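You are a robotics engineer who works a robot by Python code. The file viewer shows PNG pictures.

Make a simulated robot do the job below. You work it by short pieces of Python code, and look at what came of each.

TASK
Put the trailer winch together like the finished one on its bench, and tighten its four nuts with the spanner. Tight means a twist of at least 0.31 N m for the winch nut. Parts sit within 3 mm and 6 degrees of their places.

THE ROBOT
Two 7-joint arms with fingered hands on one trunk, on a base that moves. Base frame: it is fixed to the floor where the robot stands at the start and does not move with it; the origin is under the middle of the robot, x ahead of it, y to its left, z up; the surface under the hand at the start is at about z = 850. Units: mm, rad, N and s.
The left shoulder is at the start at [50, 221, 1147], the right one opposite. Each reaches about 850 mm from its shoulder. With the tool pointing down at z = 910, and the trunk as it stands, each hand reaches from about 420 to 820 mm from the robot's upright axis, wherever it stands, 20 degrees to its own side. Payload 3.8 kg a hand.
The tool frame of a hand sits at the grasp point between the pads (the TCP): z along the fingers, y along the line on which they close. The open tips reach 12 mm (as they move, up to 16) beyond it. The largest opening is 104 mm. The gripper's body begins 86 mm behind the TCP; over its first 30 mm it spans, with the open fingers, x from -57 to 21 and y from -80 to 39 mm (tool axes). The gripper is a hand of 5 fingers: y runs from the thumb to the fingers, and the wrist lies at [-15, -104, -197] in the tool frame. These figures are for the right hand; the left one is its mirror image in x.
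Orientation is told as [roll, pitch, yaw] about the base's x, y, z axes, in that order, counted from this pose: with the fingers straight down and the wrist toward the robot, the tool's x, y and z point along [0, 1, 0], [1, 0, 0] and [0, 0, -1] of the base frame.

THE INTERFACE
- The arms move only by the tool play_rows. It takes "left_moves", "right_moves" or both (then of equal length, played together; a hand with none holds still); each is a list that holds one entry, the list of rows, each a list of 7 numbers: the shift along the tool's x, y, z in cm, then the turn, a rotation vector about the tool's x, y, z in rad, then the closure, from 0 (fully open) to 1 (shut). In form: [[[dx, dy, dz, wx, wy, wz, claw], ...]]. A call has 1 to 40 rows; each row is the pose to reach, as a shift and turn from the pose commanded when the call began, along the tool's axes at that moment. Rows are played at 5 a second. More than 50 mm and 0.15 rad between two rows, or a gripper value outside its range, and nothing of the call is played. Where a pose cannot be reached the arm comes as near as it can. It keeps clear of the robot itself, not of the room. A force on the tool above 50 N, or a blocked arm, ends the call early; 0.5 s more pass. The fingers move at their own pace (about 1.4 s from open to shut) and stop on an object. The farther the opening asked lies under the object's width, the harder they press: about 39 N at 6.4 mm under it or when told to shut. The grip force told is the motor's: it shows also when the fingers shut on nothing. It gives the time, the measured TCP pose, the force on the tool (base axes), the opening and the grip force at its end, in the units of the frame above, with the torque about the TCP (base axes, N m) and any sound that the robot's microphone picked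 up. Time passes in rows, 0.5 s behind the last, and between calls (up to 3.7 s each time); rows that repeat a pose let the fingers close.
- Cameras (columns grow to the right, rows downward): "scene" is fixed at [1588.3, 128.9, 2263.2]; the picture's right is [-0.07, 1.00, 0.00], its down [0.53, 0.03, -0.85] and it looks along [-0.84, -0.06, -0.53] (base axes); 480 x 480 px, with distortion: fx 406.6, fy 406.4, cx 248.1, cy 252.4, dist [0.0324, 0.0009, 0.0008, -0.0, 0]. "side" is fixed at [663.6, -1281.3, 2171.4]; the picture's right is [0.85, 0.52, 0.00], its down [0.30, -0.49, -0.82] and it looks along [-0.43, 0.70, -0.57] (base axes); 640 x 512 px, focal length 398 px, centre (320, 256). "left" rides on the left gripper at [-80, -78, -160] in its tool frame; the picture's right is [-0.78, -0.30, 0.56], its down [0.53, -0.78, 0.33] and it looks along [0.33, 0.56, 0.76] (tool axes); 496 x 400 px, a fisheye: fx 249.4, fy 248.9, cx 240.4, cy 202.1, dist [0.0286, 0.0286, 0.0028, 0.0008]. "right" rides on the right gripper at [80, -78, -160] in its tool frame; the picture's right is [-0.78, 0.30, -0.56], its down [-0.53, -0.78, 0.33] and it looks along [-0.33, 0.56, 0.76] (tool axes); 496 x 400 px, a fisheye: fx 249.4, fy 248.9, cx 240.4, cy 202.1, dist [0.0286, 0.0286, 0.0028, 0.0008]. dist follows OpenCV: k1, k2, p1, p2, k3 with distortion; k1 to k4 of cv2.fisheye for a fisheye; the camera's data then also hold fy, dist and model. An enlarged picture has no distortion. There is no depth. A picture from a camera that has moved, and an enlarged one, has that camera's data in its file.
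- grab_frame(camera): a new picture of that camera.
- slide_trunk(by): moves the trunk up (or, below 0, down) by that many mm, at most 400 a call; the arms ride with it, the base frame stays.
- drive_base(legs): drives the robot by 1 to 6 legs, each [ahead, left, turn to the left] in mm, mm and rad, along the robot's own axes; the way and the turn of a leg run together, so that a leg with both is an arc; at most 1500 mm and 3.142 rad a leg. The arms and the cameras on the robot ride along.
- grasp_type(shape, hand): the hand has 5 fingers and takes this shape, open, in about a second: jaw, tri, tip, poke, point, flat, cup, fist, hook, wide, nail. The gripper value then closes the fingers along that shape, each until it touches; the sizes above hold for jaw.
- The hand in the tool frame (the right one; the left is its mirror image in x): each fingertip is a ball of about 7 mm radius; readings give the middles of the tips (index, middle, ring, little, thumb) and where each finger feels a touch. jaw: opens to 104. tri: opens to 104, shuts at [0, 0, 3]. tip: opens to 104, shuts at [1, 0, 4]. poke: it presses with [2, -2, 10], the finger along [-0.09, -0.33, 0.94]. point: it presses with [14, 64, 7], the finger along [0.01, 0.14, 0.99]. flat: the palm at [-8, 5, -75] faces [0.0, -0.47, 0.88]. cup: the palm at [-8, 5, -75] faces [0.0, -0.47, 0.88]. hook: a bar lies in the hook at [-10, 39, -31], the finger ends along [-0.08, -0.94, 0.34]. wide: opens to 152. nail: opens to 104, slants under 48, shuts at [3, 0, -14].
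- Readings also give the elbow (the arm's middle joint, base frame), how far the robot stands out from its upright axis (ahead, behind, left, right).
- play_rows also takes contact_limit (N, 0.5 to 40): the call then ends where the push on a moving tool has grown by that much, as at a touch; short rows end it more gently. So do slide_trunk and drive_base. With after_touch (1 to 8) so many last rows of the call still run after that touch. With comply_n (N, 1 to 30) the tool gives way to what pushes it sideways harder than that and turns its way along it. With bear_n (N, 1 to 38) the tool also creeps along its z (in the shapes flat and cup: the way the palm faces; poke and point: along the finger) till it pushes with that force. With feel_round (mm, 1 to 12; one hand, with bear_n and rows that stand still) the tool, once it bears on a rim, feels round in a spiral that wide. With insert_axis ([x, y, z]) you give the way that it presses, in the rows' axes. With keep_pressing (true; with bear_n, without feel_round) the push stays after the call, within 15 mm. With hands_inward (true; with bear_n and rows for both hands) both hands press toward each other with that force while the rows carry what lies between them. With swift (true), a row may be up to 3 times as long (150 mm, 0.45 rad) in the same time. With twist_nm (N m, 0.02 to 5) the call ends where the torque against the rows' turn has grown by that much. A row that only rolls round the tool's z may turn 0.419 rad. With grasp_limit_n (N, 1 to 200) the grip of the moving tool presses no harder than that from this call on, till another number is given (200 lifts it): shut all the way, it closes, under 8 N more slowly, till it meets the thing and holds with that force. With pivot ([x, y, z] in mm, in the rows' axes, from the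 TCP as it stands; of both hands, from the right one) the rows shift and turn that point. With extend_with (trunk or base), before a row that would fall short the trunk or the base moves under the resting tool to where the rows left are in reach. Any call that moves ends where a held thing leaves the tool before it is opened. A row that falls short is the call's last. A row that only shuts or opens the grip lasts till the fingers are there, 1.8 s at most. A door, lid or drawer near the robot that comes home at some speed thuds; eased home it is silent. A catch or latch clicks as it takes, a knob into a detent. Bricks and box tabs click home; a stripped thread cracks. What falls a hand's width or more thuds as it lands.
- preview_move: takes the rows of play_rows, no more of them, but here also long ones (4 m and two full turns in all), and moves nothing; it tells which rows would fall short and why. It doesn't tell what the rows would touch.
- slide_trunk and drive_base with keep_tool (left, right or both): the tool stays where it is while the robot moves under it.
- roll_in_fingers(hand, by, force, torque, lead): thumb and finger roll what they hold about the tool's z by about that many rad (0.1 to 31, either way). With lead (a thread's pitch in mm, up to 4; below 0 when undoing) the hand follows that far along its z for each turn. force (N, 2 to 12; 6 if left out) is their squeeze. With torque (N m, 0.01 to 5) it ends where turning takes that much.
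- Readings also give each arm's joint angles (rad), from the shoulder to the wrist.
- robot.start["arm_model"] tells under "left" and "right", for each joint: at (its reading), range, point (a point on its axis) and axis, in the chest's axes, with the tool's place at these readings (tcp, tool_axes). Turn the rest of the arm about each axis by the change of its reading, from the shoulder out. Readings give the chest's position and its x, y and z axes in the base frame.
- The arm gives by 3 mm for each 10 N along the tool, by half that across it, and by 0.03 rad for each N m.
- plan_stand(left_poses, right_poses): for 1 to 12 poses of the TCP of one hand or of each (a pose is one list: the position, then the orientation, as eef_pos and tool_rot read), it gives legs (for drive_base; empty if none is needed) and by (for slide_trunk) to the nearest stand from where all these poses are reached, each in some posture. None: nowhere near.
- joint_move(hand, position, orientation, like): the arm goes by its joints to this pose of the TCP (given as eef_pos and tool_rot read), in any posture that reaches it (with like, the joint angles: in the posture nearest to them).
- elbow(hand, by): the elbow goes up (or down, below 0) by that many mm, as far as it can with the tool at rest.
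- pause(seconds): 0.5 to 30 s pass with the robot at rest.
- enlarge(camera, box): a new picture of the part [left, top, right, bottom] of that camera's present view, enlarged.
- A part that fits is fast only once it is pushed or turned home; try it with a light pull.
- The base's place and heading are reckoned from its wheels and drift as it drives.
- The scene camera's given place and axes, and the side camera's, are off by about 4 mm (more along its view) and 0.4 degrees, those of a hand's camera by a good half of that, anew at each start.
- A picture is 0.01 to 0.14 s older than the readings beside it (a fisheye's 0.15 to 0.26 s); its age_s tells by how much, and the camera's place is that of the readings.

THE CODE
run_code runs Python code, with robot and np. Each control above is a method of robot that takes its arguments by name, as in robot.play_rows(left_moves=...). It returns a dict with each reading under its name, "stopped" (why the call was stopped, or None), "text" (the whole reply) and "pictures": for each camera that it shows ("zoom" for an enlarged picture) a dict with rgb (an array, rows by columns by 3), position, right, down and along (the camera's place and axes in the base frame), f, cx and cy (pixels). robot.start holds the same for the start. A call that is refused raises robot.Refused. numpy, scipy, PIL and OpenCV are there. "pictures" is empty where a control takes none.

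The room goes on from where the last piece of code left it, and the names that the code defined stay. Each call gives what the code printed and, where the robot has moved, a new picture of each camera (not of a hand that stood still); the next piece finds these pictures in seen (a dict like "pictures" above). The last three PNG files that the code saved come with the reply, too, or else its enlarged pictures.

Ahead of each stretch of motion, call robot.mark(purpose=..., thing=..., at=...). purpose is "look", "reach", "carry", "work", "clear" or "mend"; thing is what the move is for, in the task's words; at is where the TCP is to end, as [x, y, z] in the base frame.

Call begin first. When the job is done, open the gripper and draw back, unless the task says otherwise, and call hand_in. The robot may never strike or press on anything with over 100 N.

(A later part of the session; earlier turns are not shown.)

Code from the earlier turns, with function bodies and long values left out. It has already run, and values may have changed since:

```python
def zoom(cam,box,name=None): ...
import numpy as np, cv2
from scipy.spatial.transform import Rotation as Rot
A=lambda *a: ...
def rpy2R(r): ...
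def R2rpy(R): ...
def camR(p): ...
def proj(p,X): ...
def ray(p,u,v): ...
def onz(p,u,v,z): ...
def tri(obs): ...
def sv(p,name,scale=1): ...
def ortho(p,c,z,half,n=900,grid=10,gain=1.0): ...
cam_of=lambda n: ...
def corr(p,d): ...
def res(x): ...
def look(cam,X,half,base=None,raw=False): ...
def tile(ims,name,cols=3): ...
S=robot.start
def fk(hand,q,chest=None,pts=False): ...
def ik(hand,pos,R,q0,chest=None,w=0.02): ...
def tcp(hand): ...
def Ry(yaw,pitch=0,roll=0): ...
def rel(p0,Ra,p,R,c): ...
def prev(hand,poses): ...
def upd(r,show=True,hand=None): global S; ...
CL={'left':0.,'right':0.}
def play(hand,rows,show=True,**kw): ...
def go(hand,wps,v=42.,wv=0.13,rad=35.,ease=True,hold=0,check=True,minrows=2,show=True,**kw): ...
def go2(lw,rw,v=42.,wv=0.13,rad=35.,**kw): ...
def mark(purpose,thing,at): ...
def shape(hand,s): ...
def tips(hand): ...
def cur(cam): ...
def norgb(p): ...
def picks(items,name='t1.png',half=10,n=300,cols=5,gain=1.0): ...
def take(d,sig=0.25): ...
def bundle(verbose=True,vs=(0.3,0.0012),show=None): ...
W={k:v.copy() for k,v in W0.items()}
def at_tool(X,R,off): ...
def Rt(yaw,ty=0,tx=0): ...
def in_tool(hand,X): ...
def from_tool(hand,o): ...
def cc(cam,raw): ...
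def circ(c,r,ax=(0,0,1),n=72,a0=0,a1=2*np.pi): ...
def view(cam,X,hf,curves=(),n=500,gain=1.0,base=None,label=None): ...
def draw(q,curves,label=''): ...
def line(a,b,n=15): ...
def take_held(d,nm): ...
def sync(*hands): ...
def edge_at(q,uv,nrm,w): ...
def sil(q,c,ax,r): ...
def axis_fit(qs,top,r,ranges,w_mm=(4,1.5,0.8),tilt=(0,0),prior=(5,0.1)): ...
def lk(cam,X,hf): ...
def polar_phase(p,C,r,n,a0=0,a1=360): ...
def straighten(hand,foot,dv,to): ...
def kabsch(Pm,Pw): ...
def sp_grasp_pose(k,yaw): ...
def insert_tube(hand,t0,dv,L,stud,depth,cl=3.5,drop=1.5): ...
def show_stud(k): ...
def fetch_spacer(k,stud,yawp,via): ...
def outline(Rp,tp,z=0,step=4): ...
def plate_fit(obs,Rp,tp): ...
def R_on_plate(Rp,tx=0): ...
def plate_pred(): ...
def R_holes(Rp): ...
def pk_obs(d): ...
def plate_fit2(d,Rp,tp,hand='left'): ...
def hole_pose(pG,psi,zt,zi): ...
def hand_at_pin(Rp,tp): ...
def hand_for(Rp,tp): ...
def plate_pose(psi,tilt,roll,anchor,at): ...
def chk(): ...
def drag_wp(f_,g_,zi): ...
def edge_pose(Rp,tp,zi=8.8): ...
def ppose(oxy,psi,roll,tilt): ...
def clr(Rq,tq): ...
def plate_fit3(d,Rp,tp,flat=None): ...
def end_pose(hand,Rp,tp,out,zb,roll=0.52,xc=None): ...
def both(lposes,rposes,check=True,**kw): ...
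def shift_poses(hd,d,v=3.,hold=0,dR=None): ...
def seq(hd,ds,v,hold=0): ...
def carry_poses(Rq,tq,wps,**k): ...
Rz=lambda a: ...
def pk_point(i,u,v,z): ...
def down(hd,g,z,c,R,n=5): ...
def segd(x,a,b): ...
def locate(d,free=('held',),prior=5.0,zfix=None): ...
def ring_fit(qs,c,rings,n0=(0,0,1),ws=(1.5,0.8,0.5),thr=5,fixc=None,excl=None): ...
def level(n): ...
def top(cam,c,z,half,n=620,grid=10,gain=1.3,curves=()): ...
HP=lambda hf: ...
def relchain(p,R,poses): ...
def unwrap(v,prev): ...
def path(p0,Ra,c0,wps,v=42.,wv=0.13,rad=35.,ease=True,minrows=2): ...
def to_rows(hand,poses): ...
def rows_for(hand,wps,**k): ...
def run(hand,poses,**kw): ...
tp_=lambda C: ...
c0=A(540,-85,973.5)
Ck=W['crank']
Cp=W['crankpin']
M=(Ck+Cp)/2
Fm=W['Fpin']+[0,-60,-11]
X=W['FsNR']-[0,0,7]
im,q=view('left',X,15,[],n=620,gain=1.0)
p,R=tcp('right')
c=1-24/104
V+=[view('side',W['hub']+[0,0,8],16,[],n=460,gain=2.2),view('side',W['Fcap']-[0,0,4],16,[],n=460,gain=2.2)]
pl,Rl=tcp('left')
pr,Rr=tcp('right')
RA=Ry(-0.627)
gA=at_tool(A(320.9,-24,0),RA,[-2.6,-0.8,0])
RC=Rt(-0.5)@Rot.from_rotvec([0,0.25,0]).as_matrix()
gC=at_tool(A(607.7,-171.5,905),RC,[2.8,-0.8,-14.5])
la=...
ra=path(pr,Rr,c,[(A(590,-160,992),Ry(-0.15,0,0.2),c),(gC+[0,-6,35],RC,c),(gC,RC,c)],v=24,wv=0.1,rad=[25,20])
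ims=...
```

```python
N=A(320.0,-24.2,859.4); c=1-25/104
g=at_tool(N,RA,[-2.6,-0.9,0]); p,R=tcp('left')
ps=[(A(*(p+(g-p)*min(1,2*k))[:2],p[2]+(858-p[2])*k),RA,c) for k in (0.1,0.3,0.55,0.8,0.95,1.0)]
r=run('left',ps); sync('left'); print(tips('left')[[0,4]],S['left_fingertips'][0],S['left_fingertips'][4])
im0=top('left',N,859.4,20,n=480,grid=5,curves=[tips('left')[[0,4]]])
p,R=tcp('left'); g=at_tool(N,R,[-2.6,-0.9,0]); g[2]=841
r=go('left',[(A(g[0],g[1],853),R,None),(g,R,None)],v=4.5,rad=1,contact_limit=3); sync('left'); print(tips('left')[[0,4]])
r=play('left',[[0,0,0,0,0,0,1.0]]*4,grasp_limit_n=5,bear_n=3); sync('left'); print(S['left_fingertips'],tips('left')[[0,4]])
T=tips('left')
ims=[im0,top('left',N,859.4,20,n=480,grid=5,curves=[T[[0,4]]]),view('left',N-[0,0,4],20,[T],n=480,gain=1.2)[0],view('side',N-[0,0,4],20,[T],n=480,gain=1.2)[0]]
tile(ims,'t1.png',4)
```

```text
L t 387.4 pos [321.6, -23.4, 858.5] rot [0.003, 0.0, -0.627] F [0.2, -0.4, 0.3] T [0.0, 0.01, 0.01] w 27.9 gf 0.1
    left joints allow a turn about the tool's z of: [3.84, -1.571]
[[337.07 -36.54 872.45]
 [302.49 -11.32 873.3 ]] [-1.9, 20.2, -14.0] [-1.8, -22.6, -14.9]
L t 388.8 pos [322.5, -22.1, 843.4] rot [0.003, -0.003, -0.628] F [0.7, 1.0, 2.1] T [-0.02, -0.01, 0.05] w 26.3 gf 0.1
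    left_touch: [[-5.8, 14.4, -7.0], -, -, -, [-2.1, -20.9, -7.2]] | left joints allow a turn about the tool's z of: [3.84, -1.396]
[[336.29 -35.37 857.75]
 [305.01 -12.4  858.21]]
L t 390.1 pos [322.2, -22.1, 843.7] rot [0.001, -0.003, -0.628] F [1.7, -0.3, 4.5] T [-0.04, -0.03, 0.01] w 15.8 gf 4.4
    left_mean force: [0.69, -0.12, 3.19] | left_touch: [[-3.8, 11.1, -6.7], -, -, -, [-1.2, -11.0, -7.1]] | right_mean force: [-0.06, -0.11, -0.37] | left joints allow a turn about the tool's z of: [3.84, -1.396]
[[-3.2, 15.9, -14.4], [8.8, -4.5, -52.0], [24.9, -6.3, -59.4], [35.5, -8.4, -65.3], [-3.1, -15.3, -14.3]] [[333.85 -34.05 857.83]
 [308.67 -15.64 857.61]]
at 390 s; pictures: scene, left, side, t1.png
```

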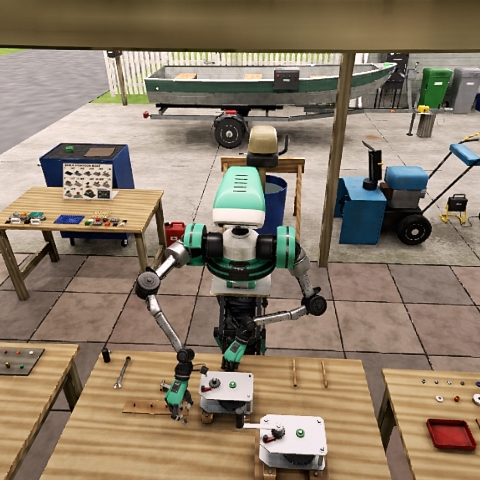

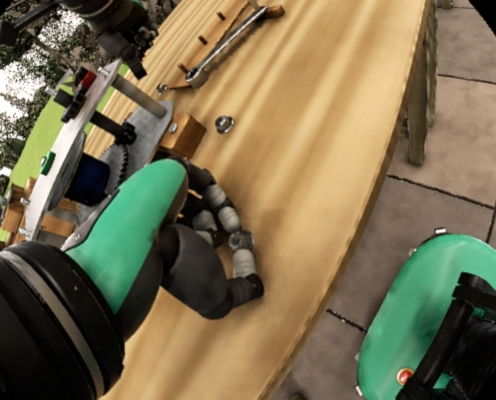

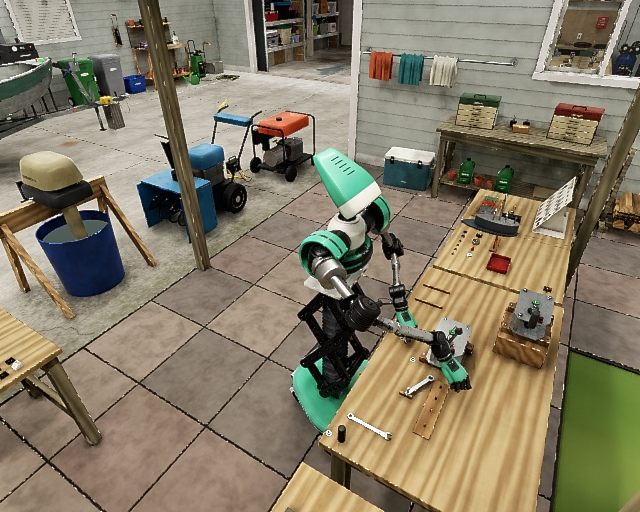

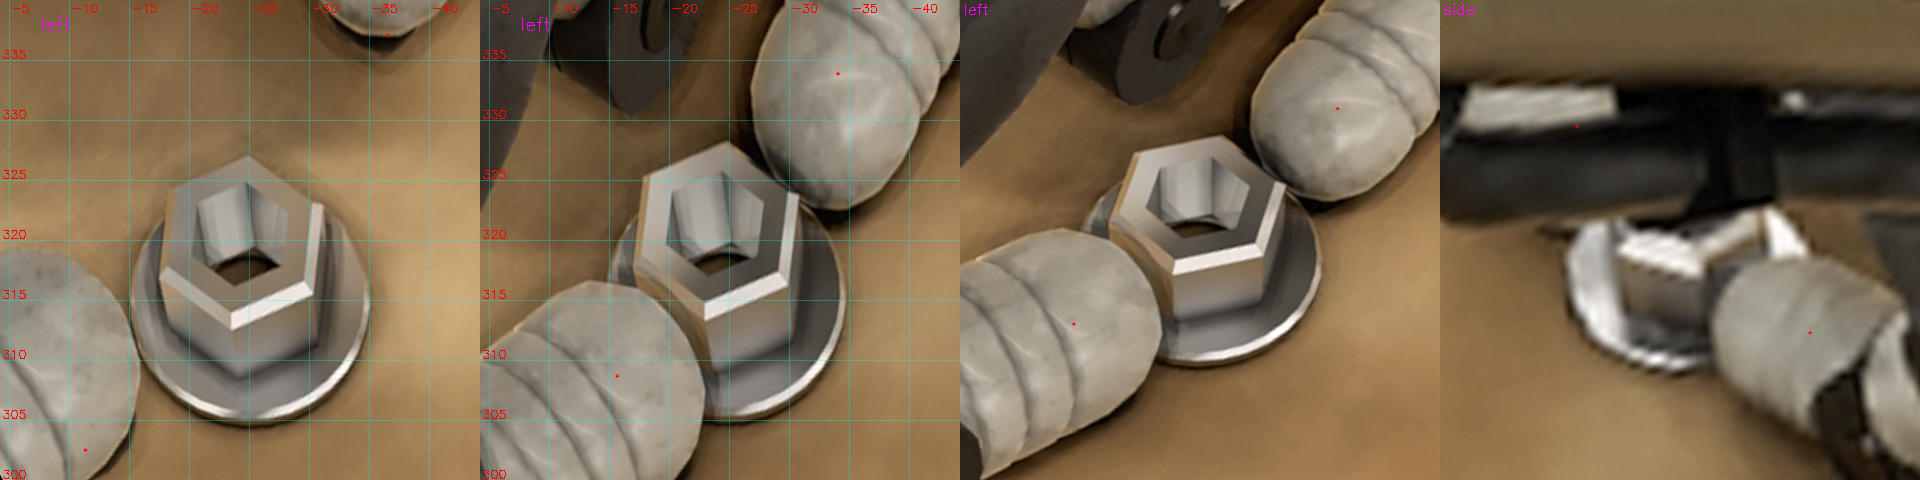

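```python
p,R=tcp('left'); oN=R.T@(A(321.0,-23.9,859.4)-p); print(oN)
mark('carry','nut',[470,72,965])
r=run('left',[(p+[0,0,z],R,1.0) for z in (3,9,17,20,20)]); sync('left'); print(S['left_fingertips'])
p,R=tcp('left'); H=p+R@oN; T=tips('left')
def hexa(c,ph,r=7.5,n=(0,0,1)):
    Rn=level(A(n)).T; a=ph+np.arange(7)*np.pi/3; V_=np.c_[r*np.cos(a),r*np.sin(a),0*a]
    return np.vstack([np.linspace(V_[i],V_[i+1],6) for i in range(6)])@Rn.T+c
V=[view(c_,H-[0,0,4],20,[T,circ(H-[0,0,8.9],10.45),hexa(H,-0.1,6.6)],n=520,gain=1.2) for c_ in ('left','side','scene')]
tile([v[0] for v in V],'t1.png',3)
```

```text
[ -2.54  -0.46 -16.03]
L t 391.2 pos [322.9, -21.8, 862.1] rot [0.001, -0.002, -0.631] F [-0.9, -0.4, 0.0] T [0.01, 0.0, 0.0] w 14.7 gf 3.2
    left_touch: [[-2.8, 10.0, -7.1], -, -, -, [-2.2, -10.3, -8.1]] | left joints allow a turn about the tool's z of: [3.84, -1.571]
[[-3.6, 14.4, -12.4], [8.7, -3.1, -54.8], [24.8, -5.5, -61.4], [37.4, -7.6, -67.2], [-3.1, -15.3, -14.3]]
at 391 s; pictures: scene, left, side, t1.png
```

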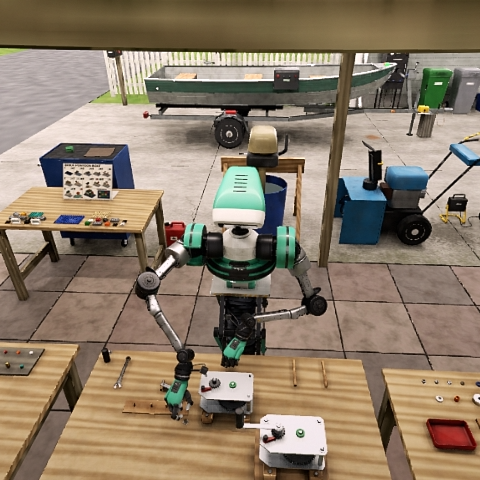

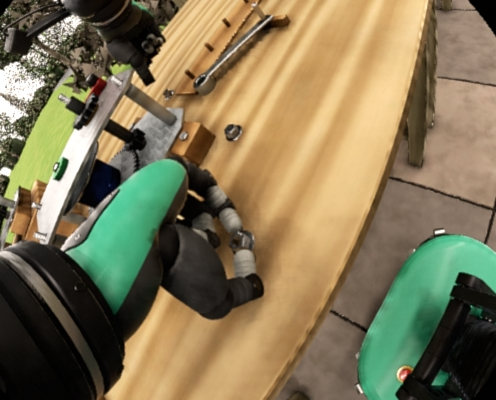

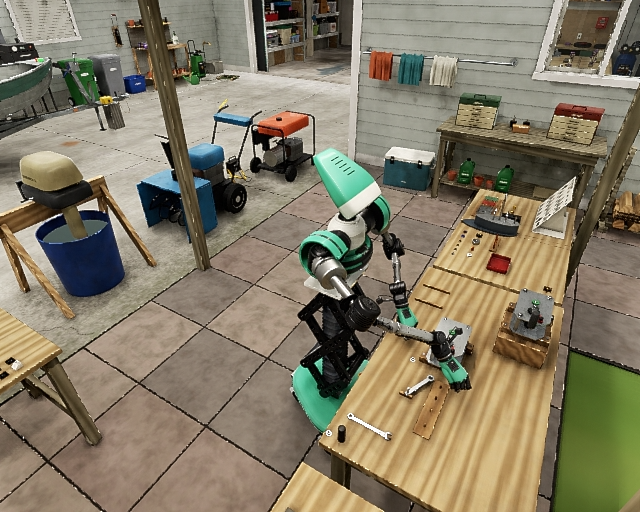

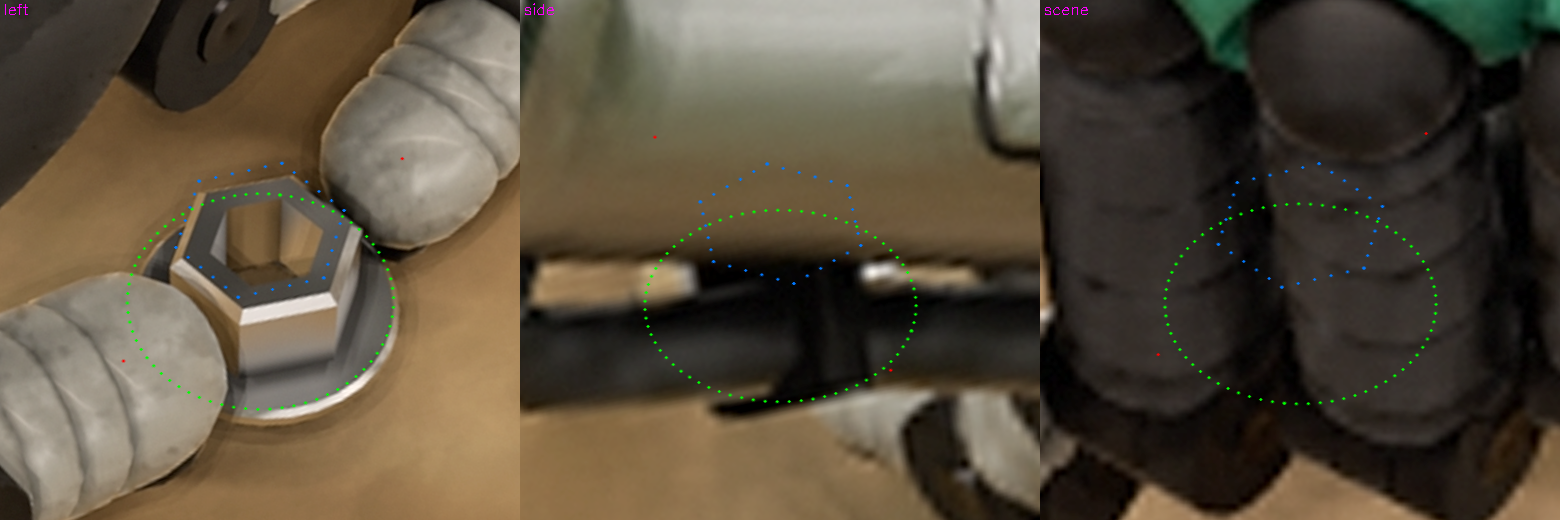

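```python
oN=oN+[-0.3,0.3,0.8]; p,R=tcp('left'); tg=at_tool(W['sNL']+[0,0,12.5],RA,oN)
r=go('left',[(A(345,0,960),RA,None),(tg+[-40,-12,28],RA,None),(tg+[-3,-1,10],RA,None),(tg,RA,None)],v=28,rad=[40,25,8],hold=1); sync('left')
p,R=tcp('left'); W['held']=p+R@oN
picks([('left','held',14),('side','held',14),('scene','held',14),('left','axle',10),('left','pin',8),('left','sNR',8),('left','b1',10),('side','axle',10),('left','sFL',8),('left','b2',10)],gain=1.2)
```

```text
L t 394.1 pos [471.0, 72.2, 970.5] rot [0.001, -0.001, -0.631] F [0.5, 0.0, -0.3] T [0.02, 0.01, -0.01] w 15.3 gf 3.3
    left_touch: [[-1.6, 10.5, -7.6], -, -, -, [-1.4, -11.2, -7.1]] | left joints allow a turn about the tool's z of: [3.142, -1.396]
at 394 s; pictures: scene, left, side, t1.png
```

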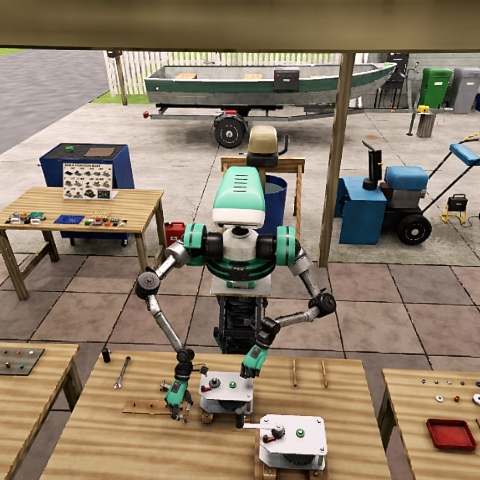

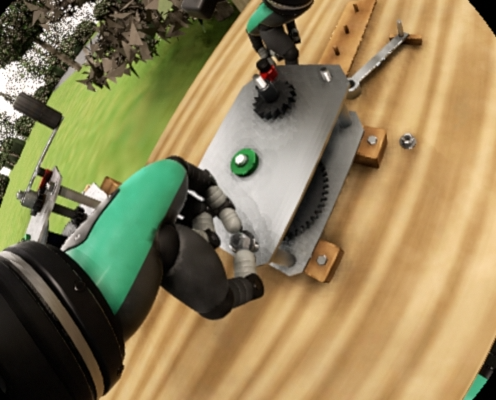

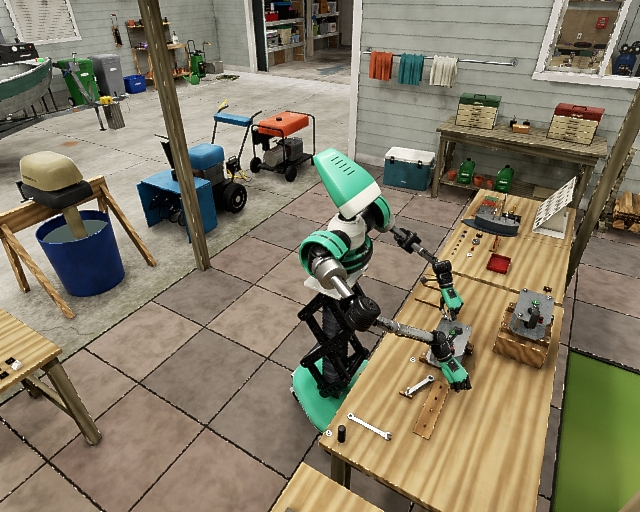

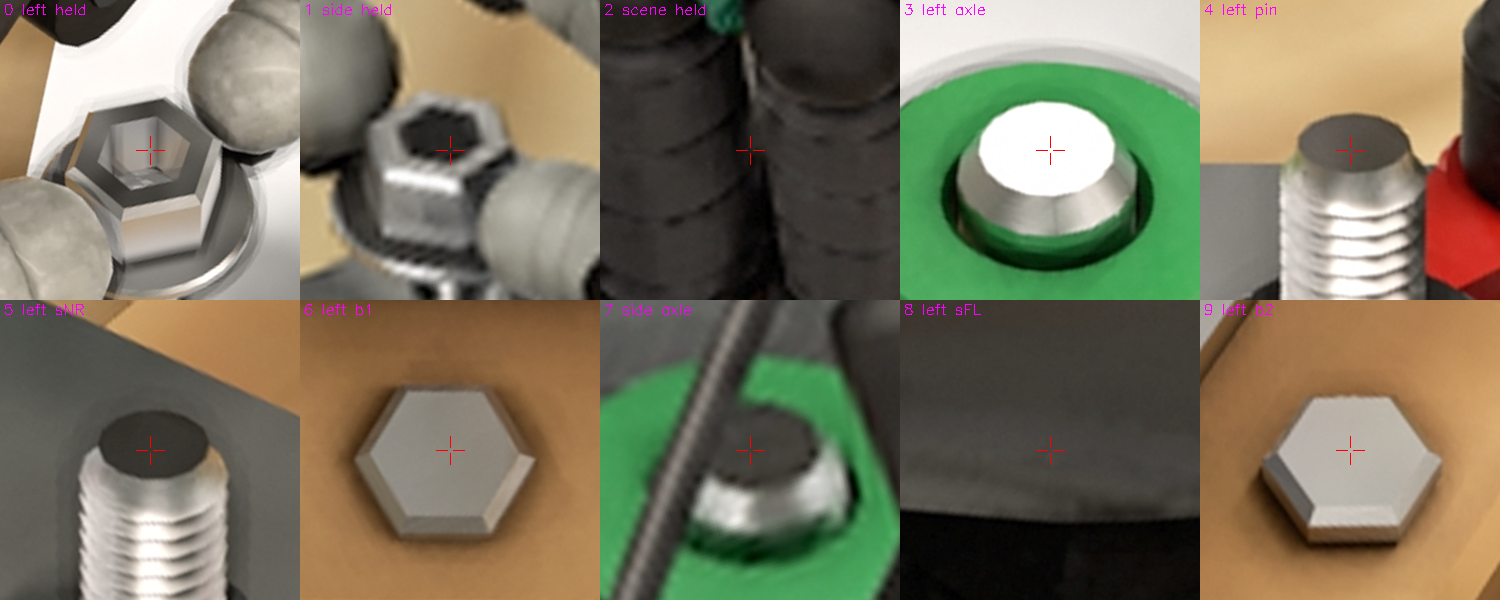

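```python
locate({0:(143,153),1:(438,132),3:(1047,149),4:(1355,143),5:(153,444),6:(445,453),7:(755,444),9:(1353,451)})
H=W['held']
V=[view(c_,H-[0,0,9],18,[],n=600,gain=1.3) for c_ in ('left','side')]
ims=[draw(v[1],[hexa(H,-0.05,6.6),circ(H-[0,0,8.6],10.45),circ(W['sNL']-[0,0,12.6],4.6),np.vstack([sil_ for sil_ in [line(W['sNL']+s_*4*v[1]['right'],W['sNL']+s_*4*v[1]['right']-[0,0,12],10) for s_ in (-1,1)]])]) for v in V]
tile(ims,'t1.png',2); print(W['sNL'])
```

```text
left view [-0.28 -0.1   1.05] [-0.26 -1.99 -0.07]
res(sigma) [0.6 1.  0.7 0.7 0.8 0.3 1.4 0.3]
held [467.87  69.98 987.78] moved [-1.42  0.17  1.56]
[469.41  69.99 973.88]
at 394 s; pictures: t1.png
```

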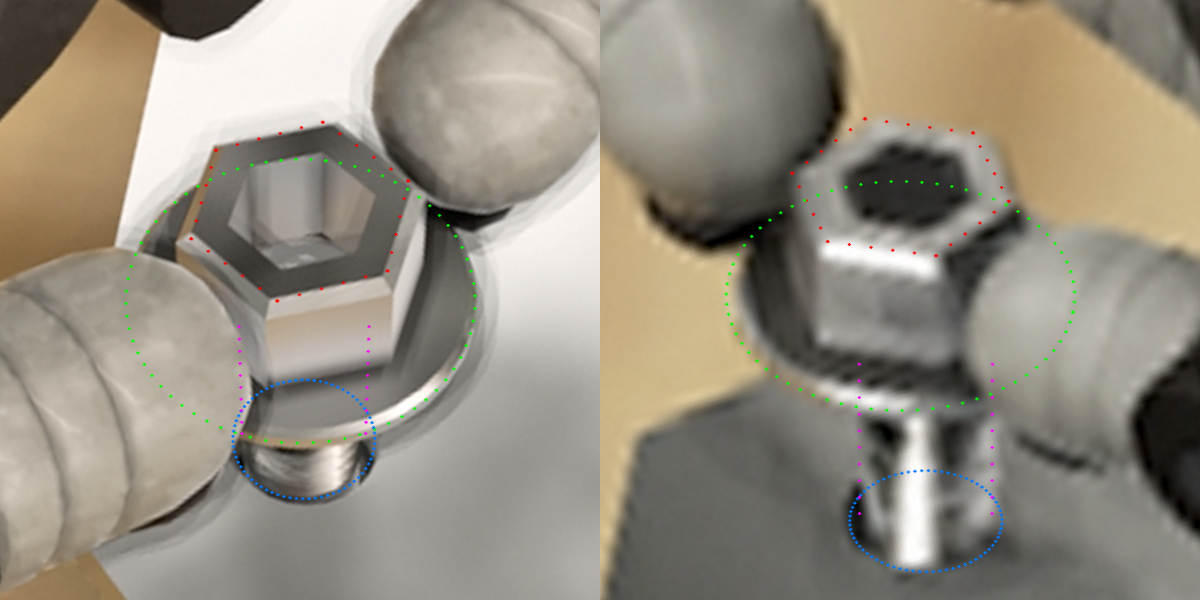

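```python
import inspect
print({k:W[k] for k in W if k in('held','sNL','sFL','sNR','nutA','nutB','nutC','nutD')})
for c in ['left','right','scene','side']:
    pass
ims=[robot.grab_frame(camera=c)['pictures'][c]['rgb'] for c in ['left','right','scene','side']]
ims=[cv2.resize(i,(620,500)) for i in ims]
tile(ims,'t0.png',2)
hn=W['held']; ims=[]
for c in ['left','right','scene','side']:
    try:
        im,q=view(c,hn-[0,0,8],32,[circ(hn-[0,0,9],10.45,n=36),circ(W['sNL'],4,n=16)],n=560,gain=1.2); ims.append(im)
    except Exception as e: print(c,e)
tile(ims,'t1.png',2)
print(S['left_fingertips'],S['left_eef_pos'],S['left_tool_rot'],S['left_wrist_force'])
```

```text
{'sFL': array([565.45,  70.9 , 973.63]), 'sNL': array([469.41,  69.99, 973.88]), 'sNR': array([ 477.21, -104.95,  973.63]), 'nutA': array([321.18, -24.43, 860.32]), 'nutB': array([ 406.28, -117.63,  859.61]), 'nutC': array([ 607.7 , -171.47,  860.06]), 'nutD': array([ 270.68, -587.75,  859.8 ]), 'held': array([467.87,  69.98, 987.78])}
right 434 is not a number from 0 to 400
[[-3.7, 15.5, -13.6], [8.7, -3.1, -54.8], [24.8, -5.5, -61.4], [37.4, -7.6, -67.2], [-3.1, -15.3, -14.3]] [471.1, 72.0, 970.99] [0.0003, -0.0012, -0.6299] [0.5, 0.0, -0.3]
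at 394 s; pictures: t0.png, t1.png
```

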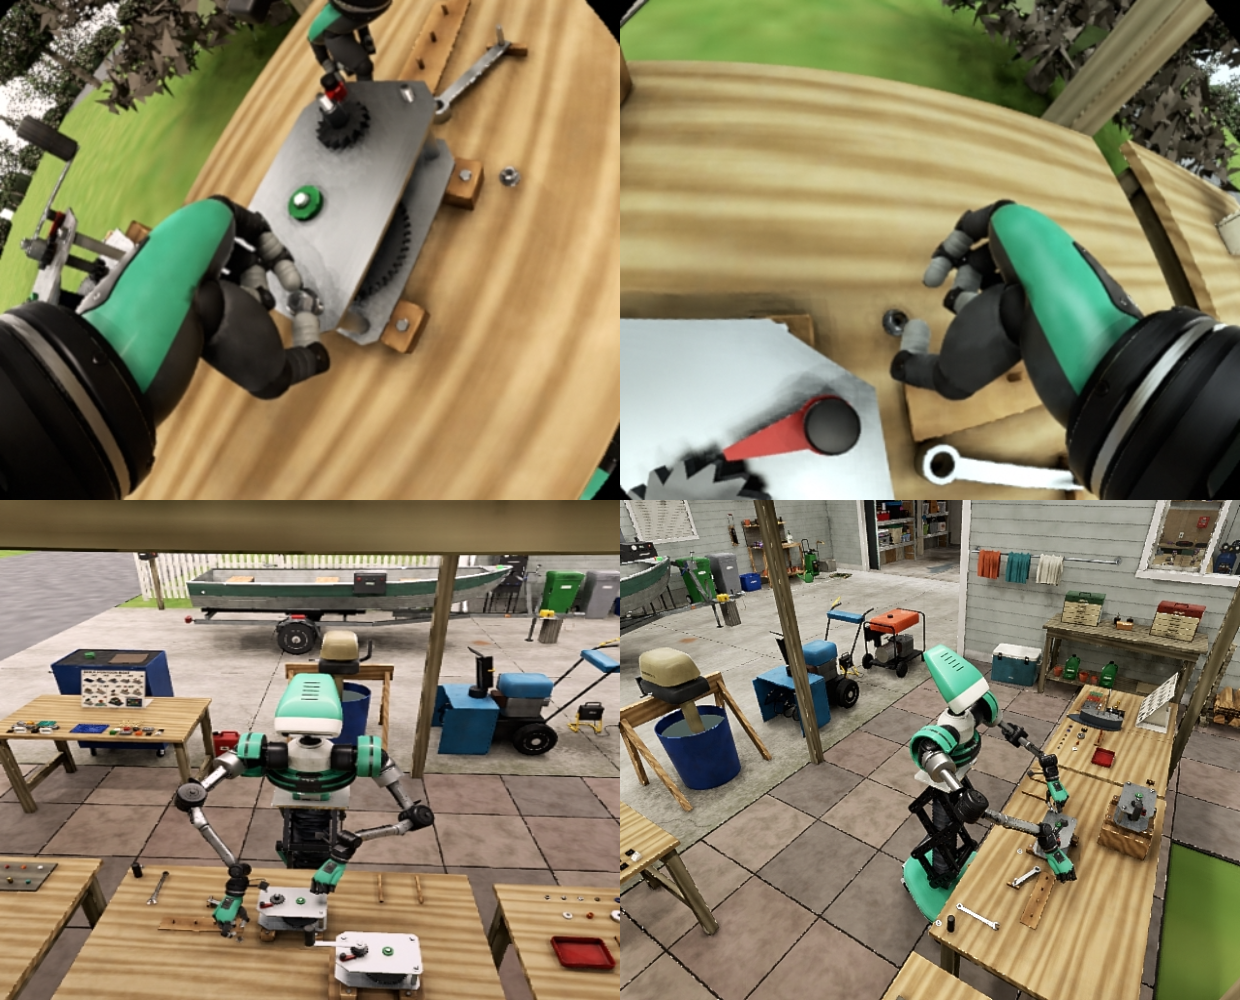

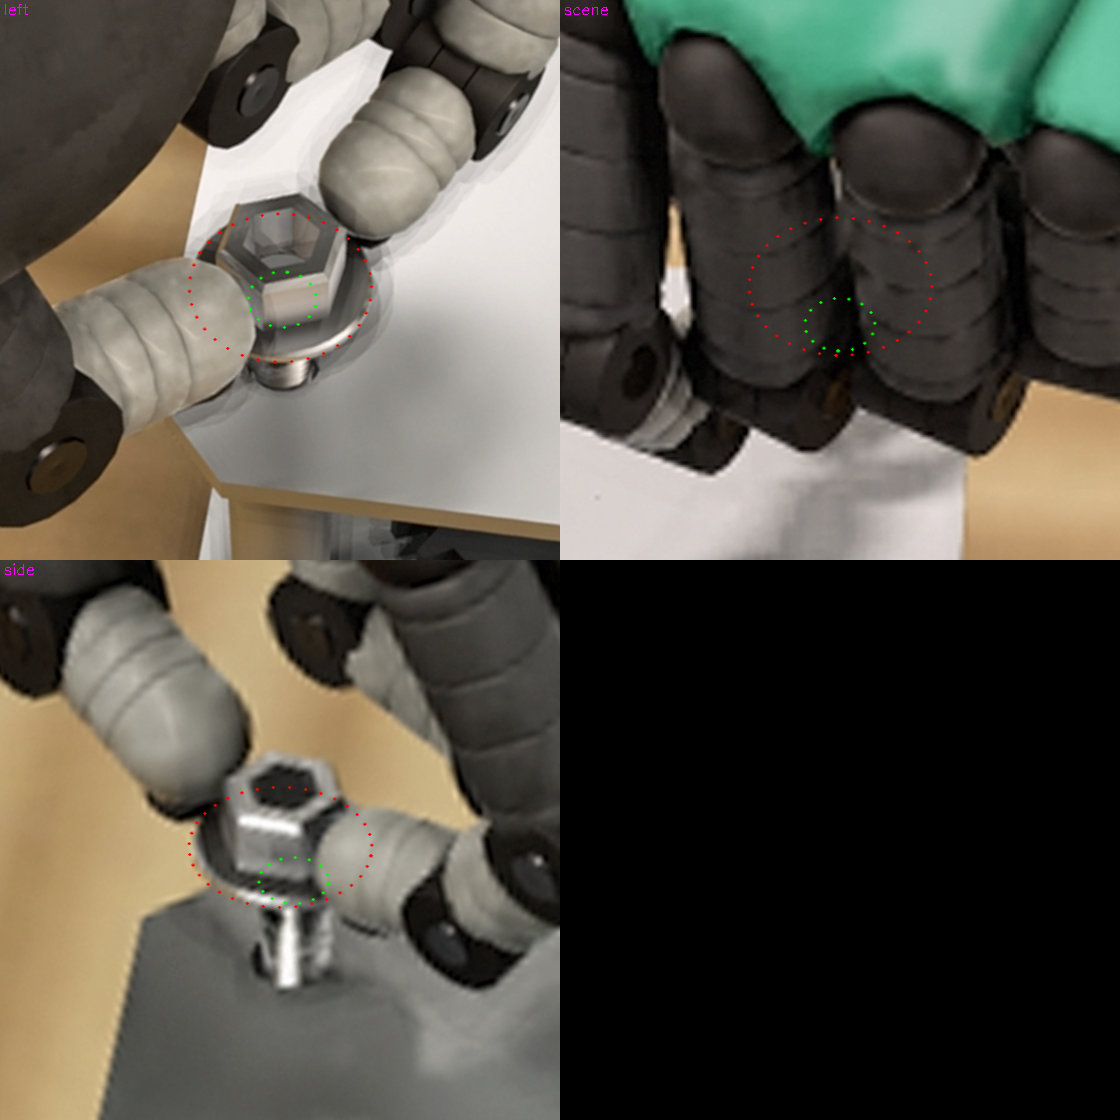

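```python
p,R=tcp('left'); print(p)
mark('carry','first nut',p+[1.5,0,-7])
r=go('left',[(p+[1.5,0,-1.5],None,1.0),(p+[1.5,0,-8],None,1.0)],v=2.0,rad=1,contact_limit=2.5,hold=1)
print(S['left_fingertips'])
hn=W['held']+tcp('left')[0]-p; ims=[]
for c in ['left','side']:
    im,q=view(c,hn-[0,0,8],26,[circ(hn-[0,0,9],10.45,n=36),circ(W['sNL'],4,n=16)],n=600,gain=1.2); ims.append(im)
tile(ims,'t1.png',2); print(hn)
```

```text
[471.1   72.   970.99]
L t 395.9 pos [472.4, 73.6, 963.6] rot [0.004, -0.002, -0.629] F [-0.2, -0.2, -0.2] T [-0.02, 0.02, -0.01] w 15.3 gf 2.5
    left_touch: [[-2.8, 10.2, -6.9], -, -, -, [-1.8, -11.0, -8.2]] | left joints allow a turn about the tool's z of: [3.142, -1.745]
[[-3.7, 15.5, -13.6], [8.7, -3.1, -54.8], [24.8, -5.5, -61.4], [36.7, -6.9, -66.3], [-3.1, -15.3, -14.3]]
[469.17  71.58 980.39]
at 396 s; pictures: scene, left, side, t1.png
```

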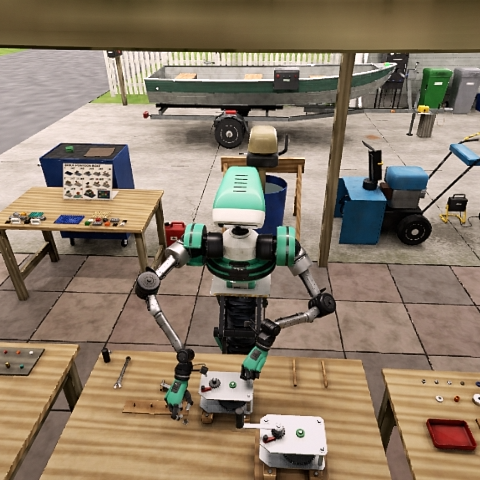

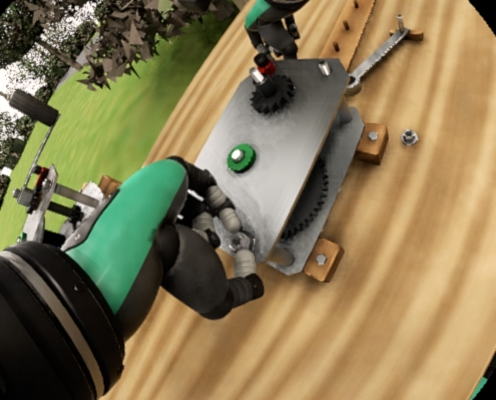

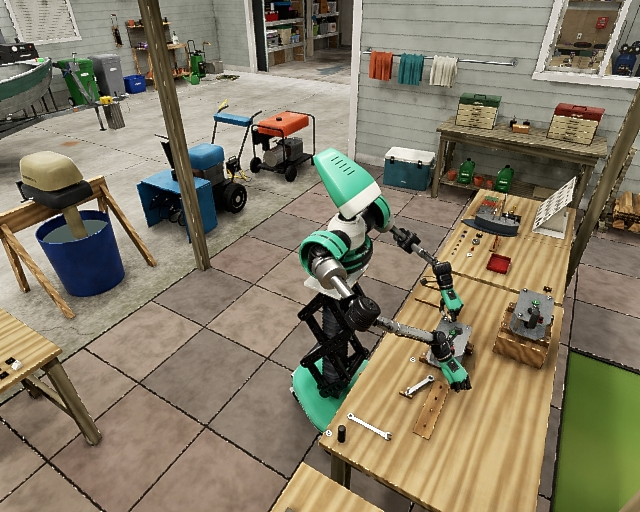

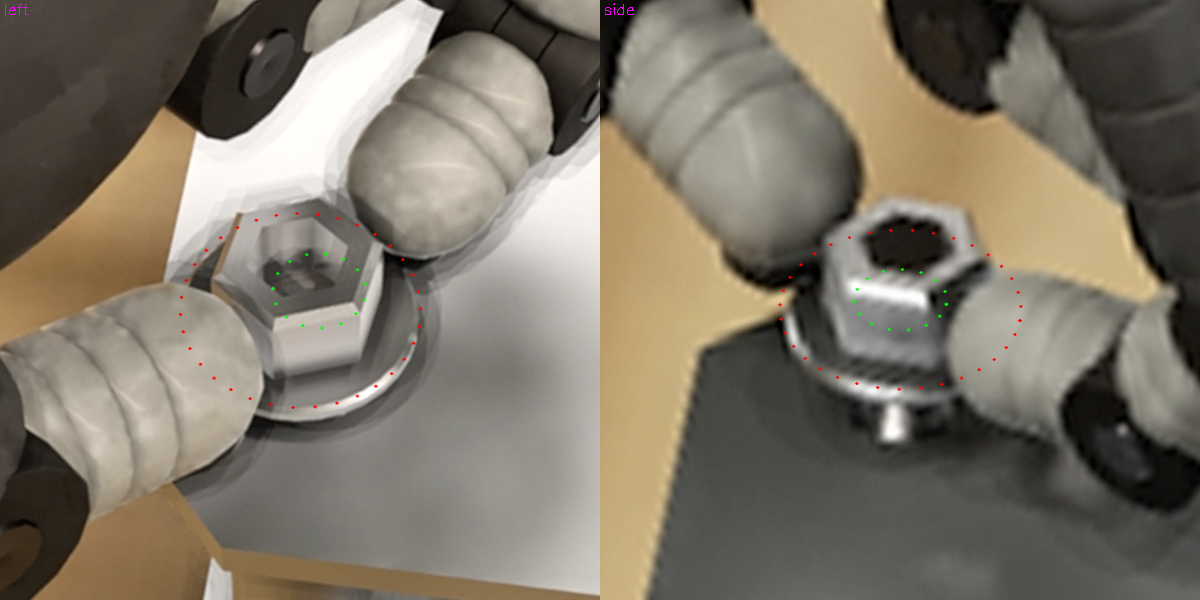

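```python
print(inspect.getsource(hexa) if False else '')
W['held']=hn.copy()
picks([('left','held',14),('side','held',14),('left','axle',10),('side','axle',10),('left','b1',10),('left','b2',10),('left','sNR',10),('side','sNR',10)],gain=1.2,n=400,cols=4)
```

```text
at 396 s; pictures: t1.png
```

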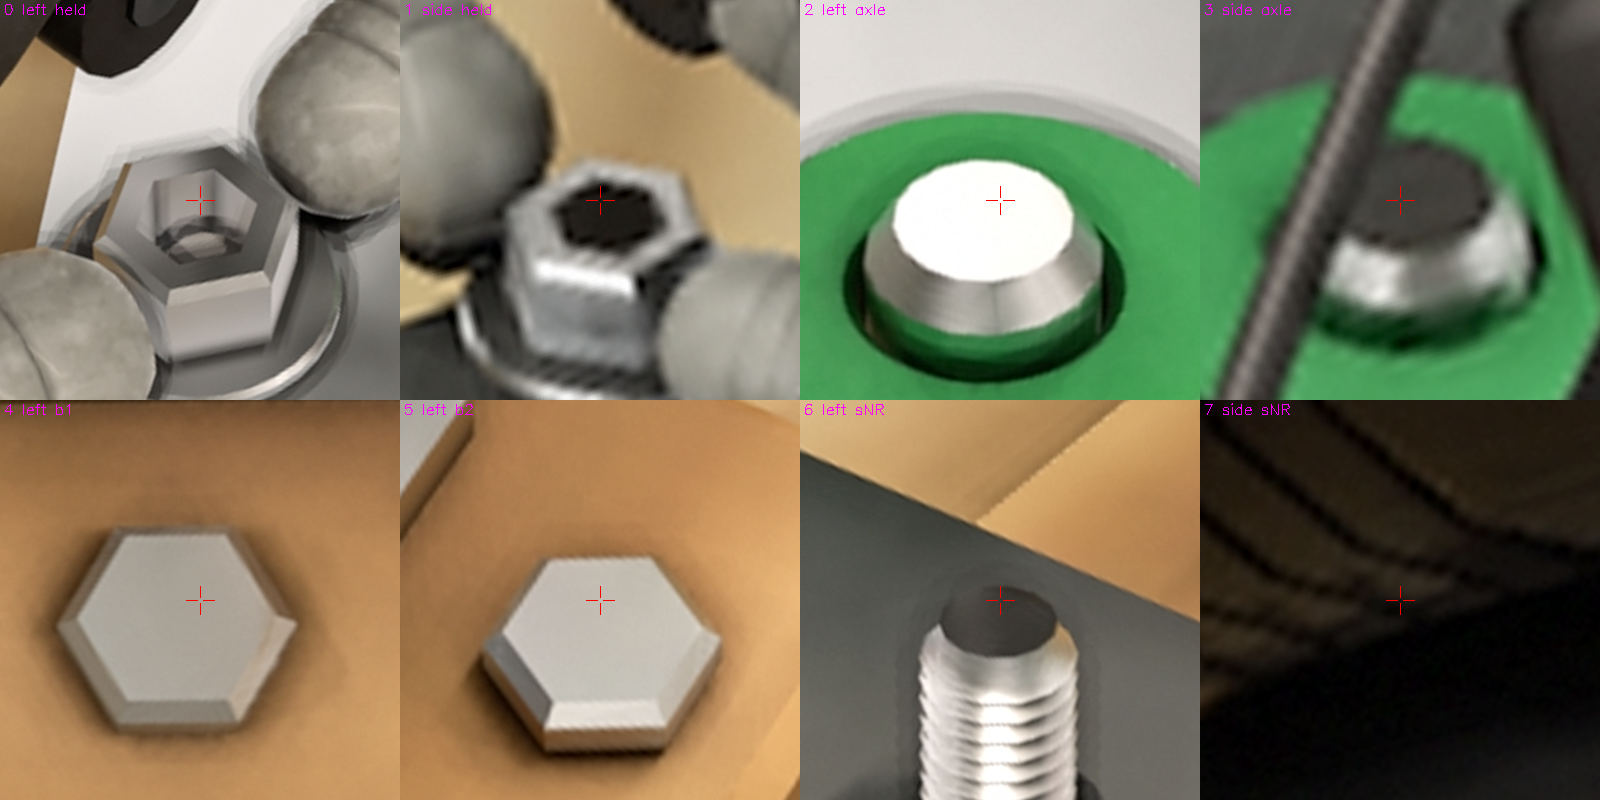

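```python
locate({0:(198,216),1:(608,214),2:(983,220),4:(176,618),5:(602,630),6:(998,621)})
hn=W['held']; ims=[];qs=[]
for c in ['left','side']:
    im,q=view(c,hn-[0,0,6],20,[circ(hn-[0,0,8.1],10.45,n=36),circ(hn,7,n=24),circ(W['sNL'],3,n=16)],n=700,gain=1.2); ims.append(im); qs.append(q)
tile(ims,'t1.png',2)
```

```text
left view [-0.29 -0.84  0.43] [-2.26 -0.26  0.26]
res(sigma) [0.7 1.2 0.2 0.3 0.6 0.6]
held [469.53  70.67 979.55] moved [ 0.36 -0.91 -0.84]
at 396 s; pictures: t1.png
```

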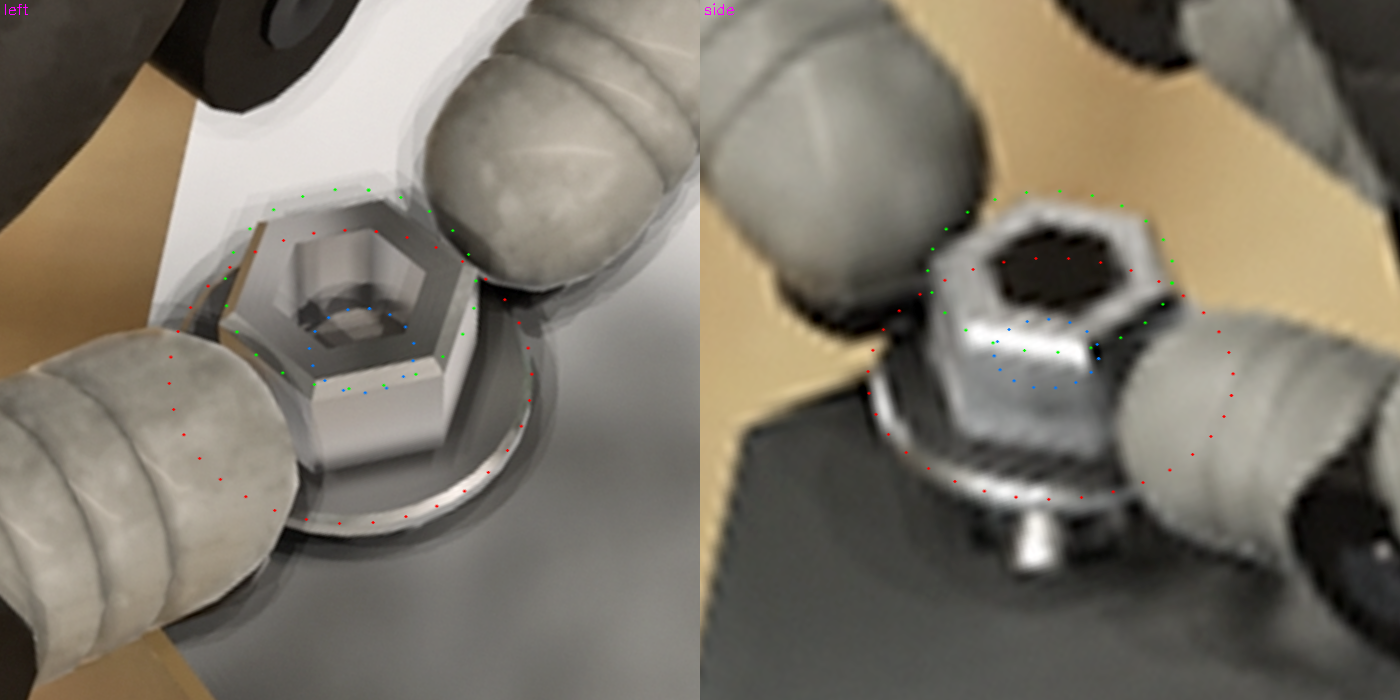

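```python
p,R=tcp('left')
mark('carry','first nut',p+[0,-0.4,-4])
r=go('left',[(p+[0,-0.4,-4],None,1.0)],v=1.2,contact_limit=2.0,hold=1)
print(S['left_fingertips'])
hn=W['held']+[0,0,(tcp('left')[0]-p)[2]]; ims=[]
for c in ['left','side']:
    im,q=view(c,hn-[0,0,6],20,[circ(hn-[0,0,8.1],10.45,n=36),circ(hn,7,n=24),circ(W['sNL'],3,n=16)],n=600,gain=1.2); ims.append(im)
tile(ims,'t1.png',2); print(hn)
```

```text
L t 397.6 pos [471.9, 72.9, 959.7] rot [0.002, -0.002, -0.629] F [-0.5, 1.5, -0.1] T [0.0, -0.01, 0.03] w 15.4 gf 3.3
STOPPED: stopped in row 6 (left hand): the force on the tool changed by as much as was asked; the commanded pose now lies on the row's line, as far along as the tool got
    left_touch: [[-2.1, 10.6, -8.0], -, -, -, [-2.2, -11.0, -7.7]] | left joints allow a turn about the tool's z of: [3.142, -1.745] | stopped in row 6 (left hand): the force on the tool changed by as much as was asked; the commanded pose now lies on the row's line, as far along as the tool got
[[-2.9, 14.0, -14.7], [8.7, -3.1, -54.8], [24.8, -5.5, -61.4], [36.7, -6.9, -66.3], [-3.1, -15.3, -14.3]]
[469.53  70.67 975.65]
at 398 s; pictures: scene, left, side, t1.png
```

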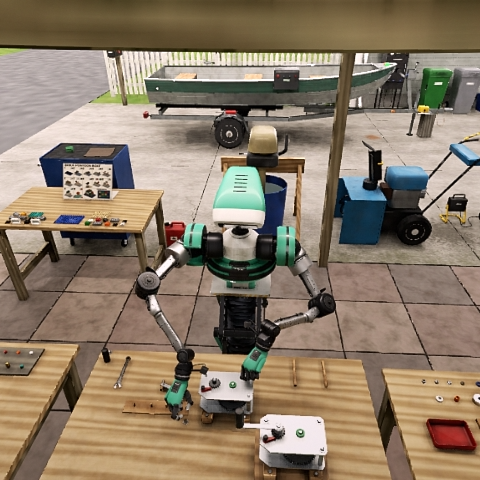

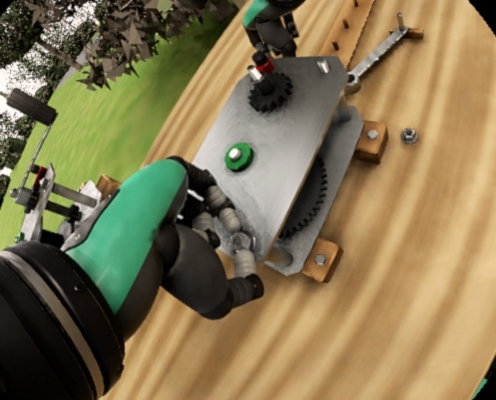

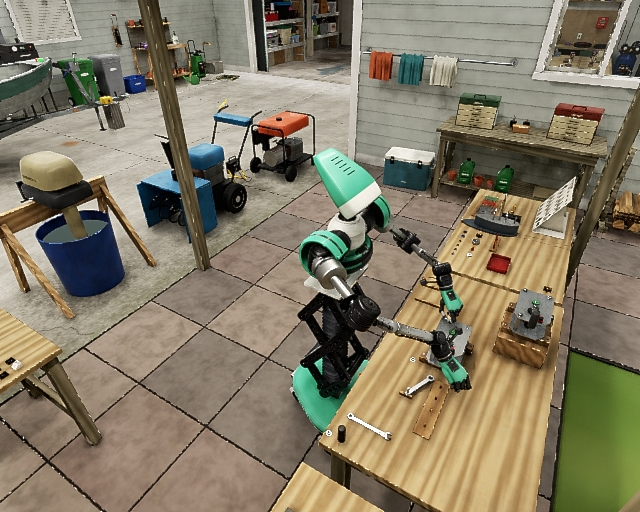

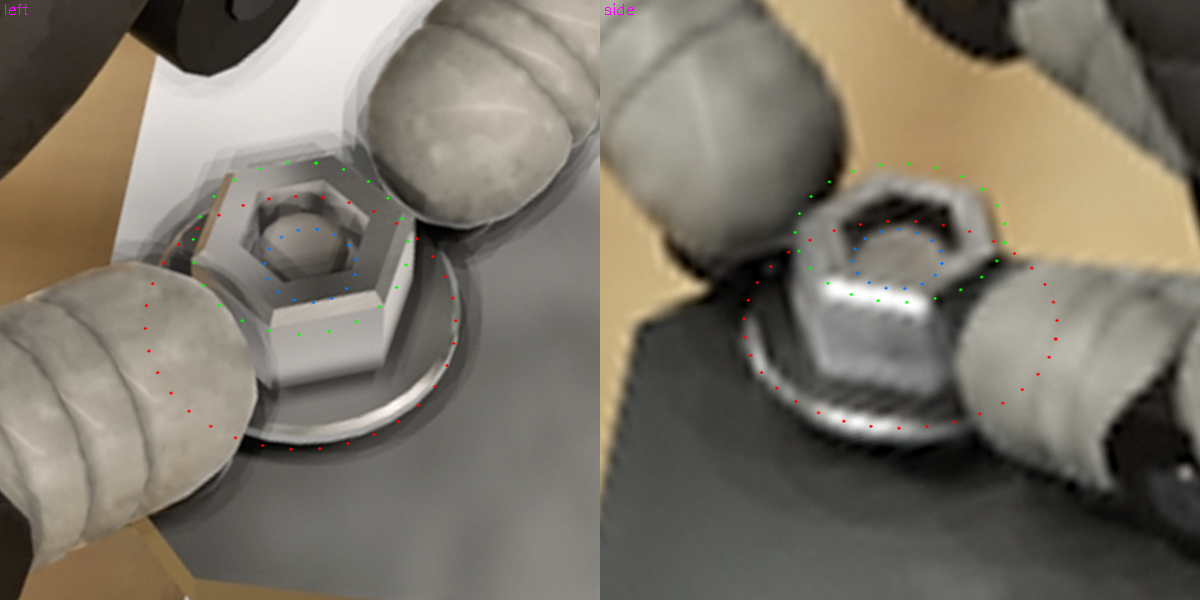

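```python
p,R=tcp('left')
mark('work','first nut',p+[0,0,-1.25])
r=robot.roll_in_fingers(hand='left',by=6.3,force=5,lead=1.25); print(r['text']); upd(r,False)
hn=hn+[0,0,-1.25]; ims=[]
for c in ['left','side']:
    im,q=view(c,hn-[0,0,6],20,[circ(hn-[0,0,8.1],10.45,n=36),circ(hn,7,n=24),circ(W['sNL'],3,n=16)],n=600,gain=1.2); ims.append(im)
tile(ims,'t1.png',2); print(hn)
```

```text
time: 422.0
left_eef_pos: [472.8, 72.0, 958.3]
left_tool_rot: [0.004, -0.002, -0.629]
left_wrist_force: [0.3, -0.7, -0.8]
left_wrist_torque: [0.02, -0.01, -0.02]
left_gripper_width: 23.9
left_gripper_force: 0.0
left_shape: nail
left_fingertips: [[-2.2, 18.3, -13.9], [8.0, -2.8, -46.6], [24.7, -5.7, -54.0], [36.8, -7.5, -61.0], [-3.7, -19.1, -15.2]]
left_joint angles: [0.576, 0.616, -0.773, 1.897, 0.693, -1.196, 0.229]
left_elbow: [166.9, 375.7, 1091.3]
right_eef_pos: [608.0, -170.9, 891.3]
right_tool_rot: [0.248, 0.001, -0.502]
right_wrist_force: [0.2, -0.3, -0.2]
right_wrist_torque: [0.0, -0.02, 0.02]
right_gripper_width: 24.7
right_gripper_force: 0.0
right_shape: nail
right_fingertips: [[2.0, 20.0, -13.4], [-9.8, -4.3, -47.1], [-25.3, -7.1, -56.4], [-36.0, -7.8, -60.8], [2.8, -19.6, -15.8]]
right_joint angles: [1.45, 0.595, -2.005, 1.377, -2.419, 0.817, -1.227]
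right_elbow: [268.8, -365.4, 1246.8]
trunk travel left (down, up): [-365.0, 91.0]
robot x, y, heading: [-2.0, -3.8, -0.0]
stands out: [661.0, 316.0, 450.0, 441.0]
chest position: [-23.6, -1.1, 1294.1]
chest axes: [[0.9997, 0.0, -0.0236], [0.0, 1.0, 0.0], [0.0236, 0.0, 0.9997]]
fingers rolled: 6.301
strokes: 12
[469.53  70.67 974.4 ]
at 422 s; pictures: scene, left, side, t1.png
```

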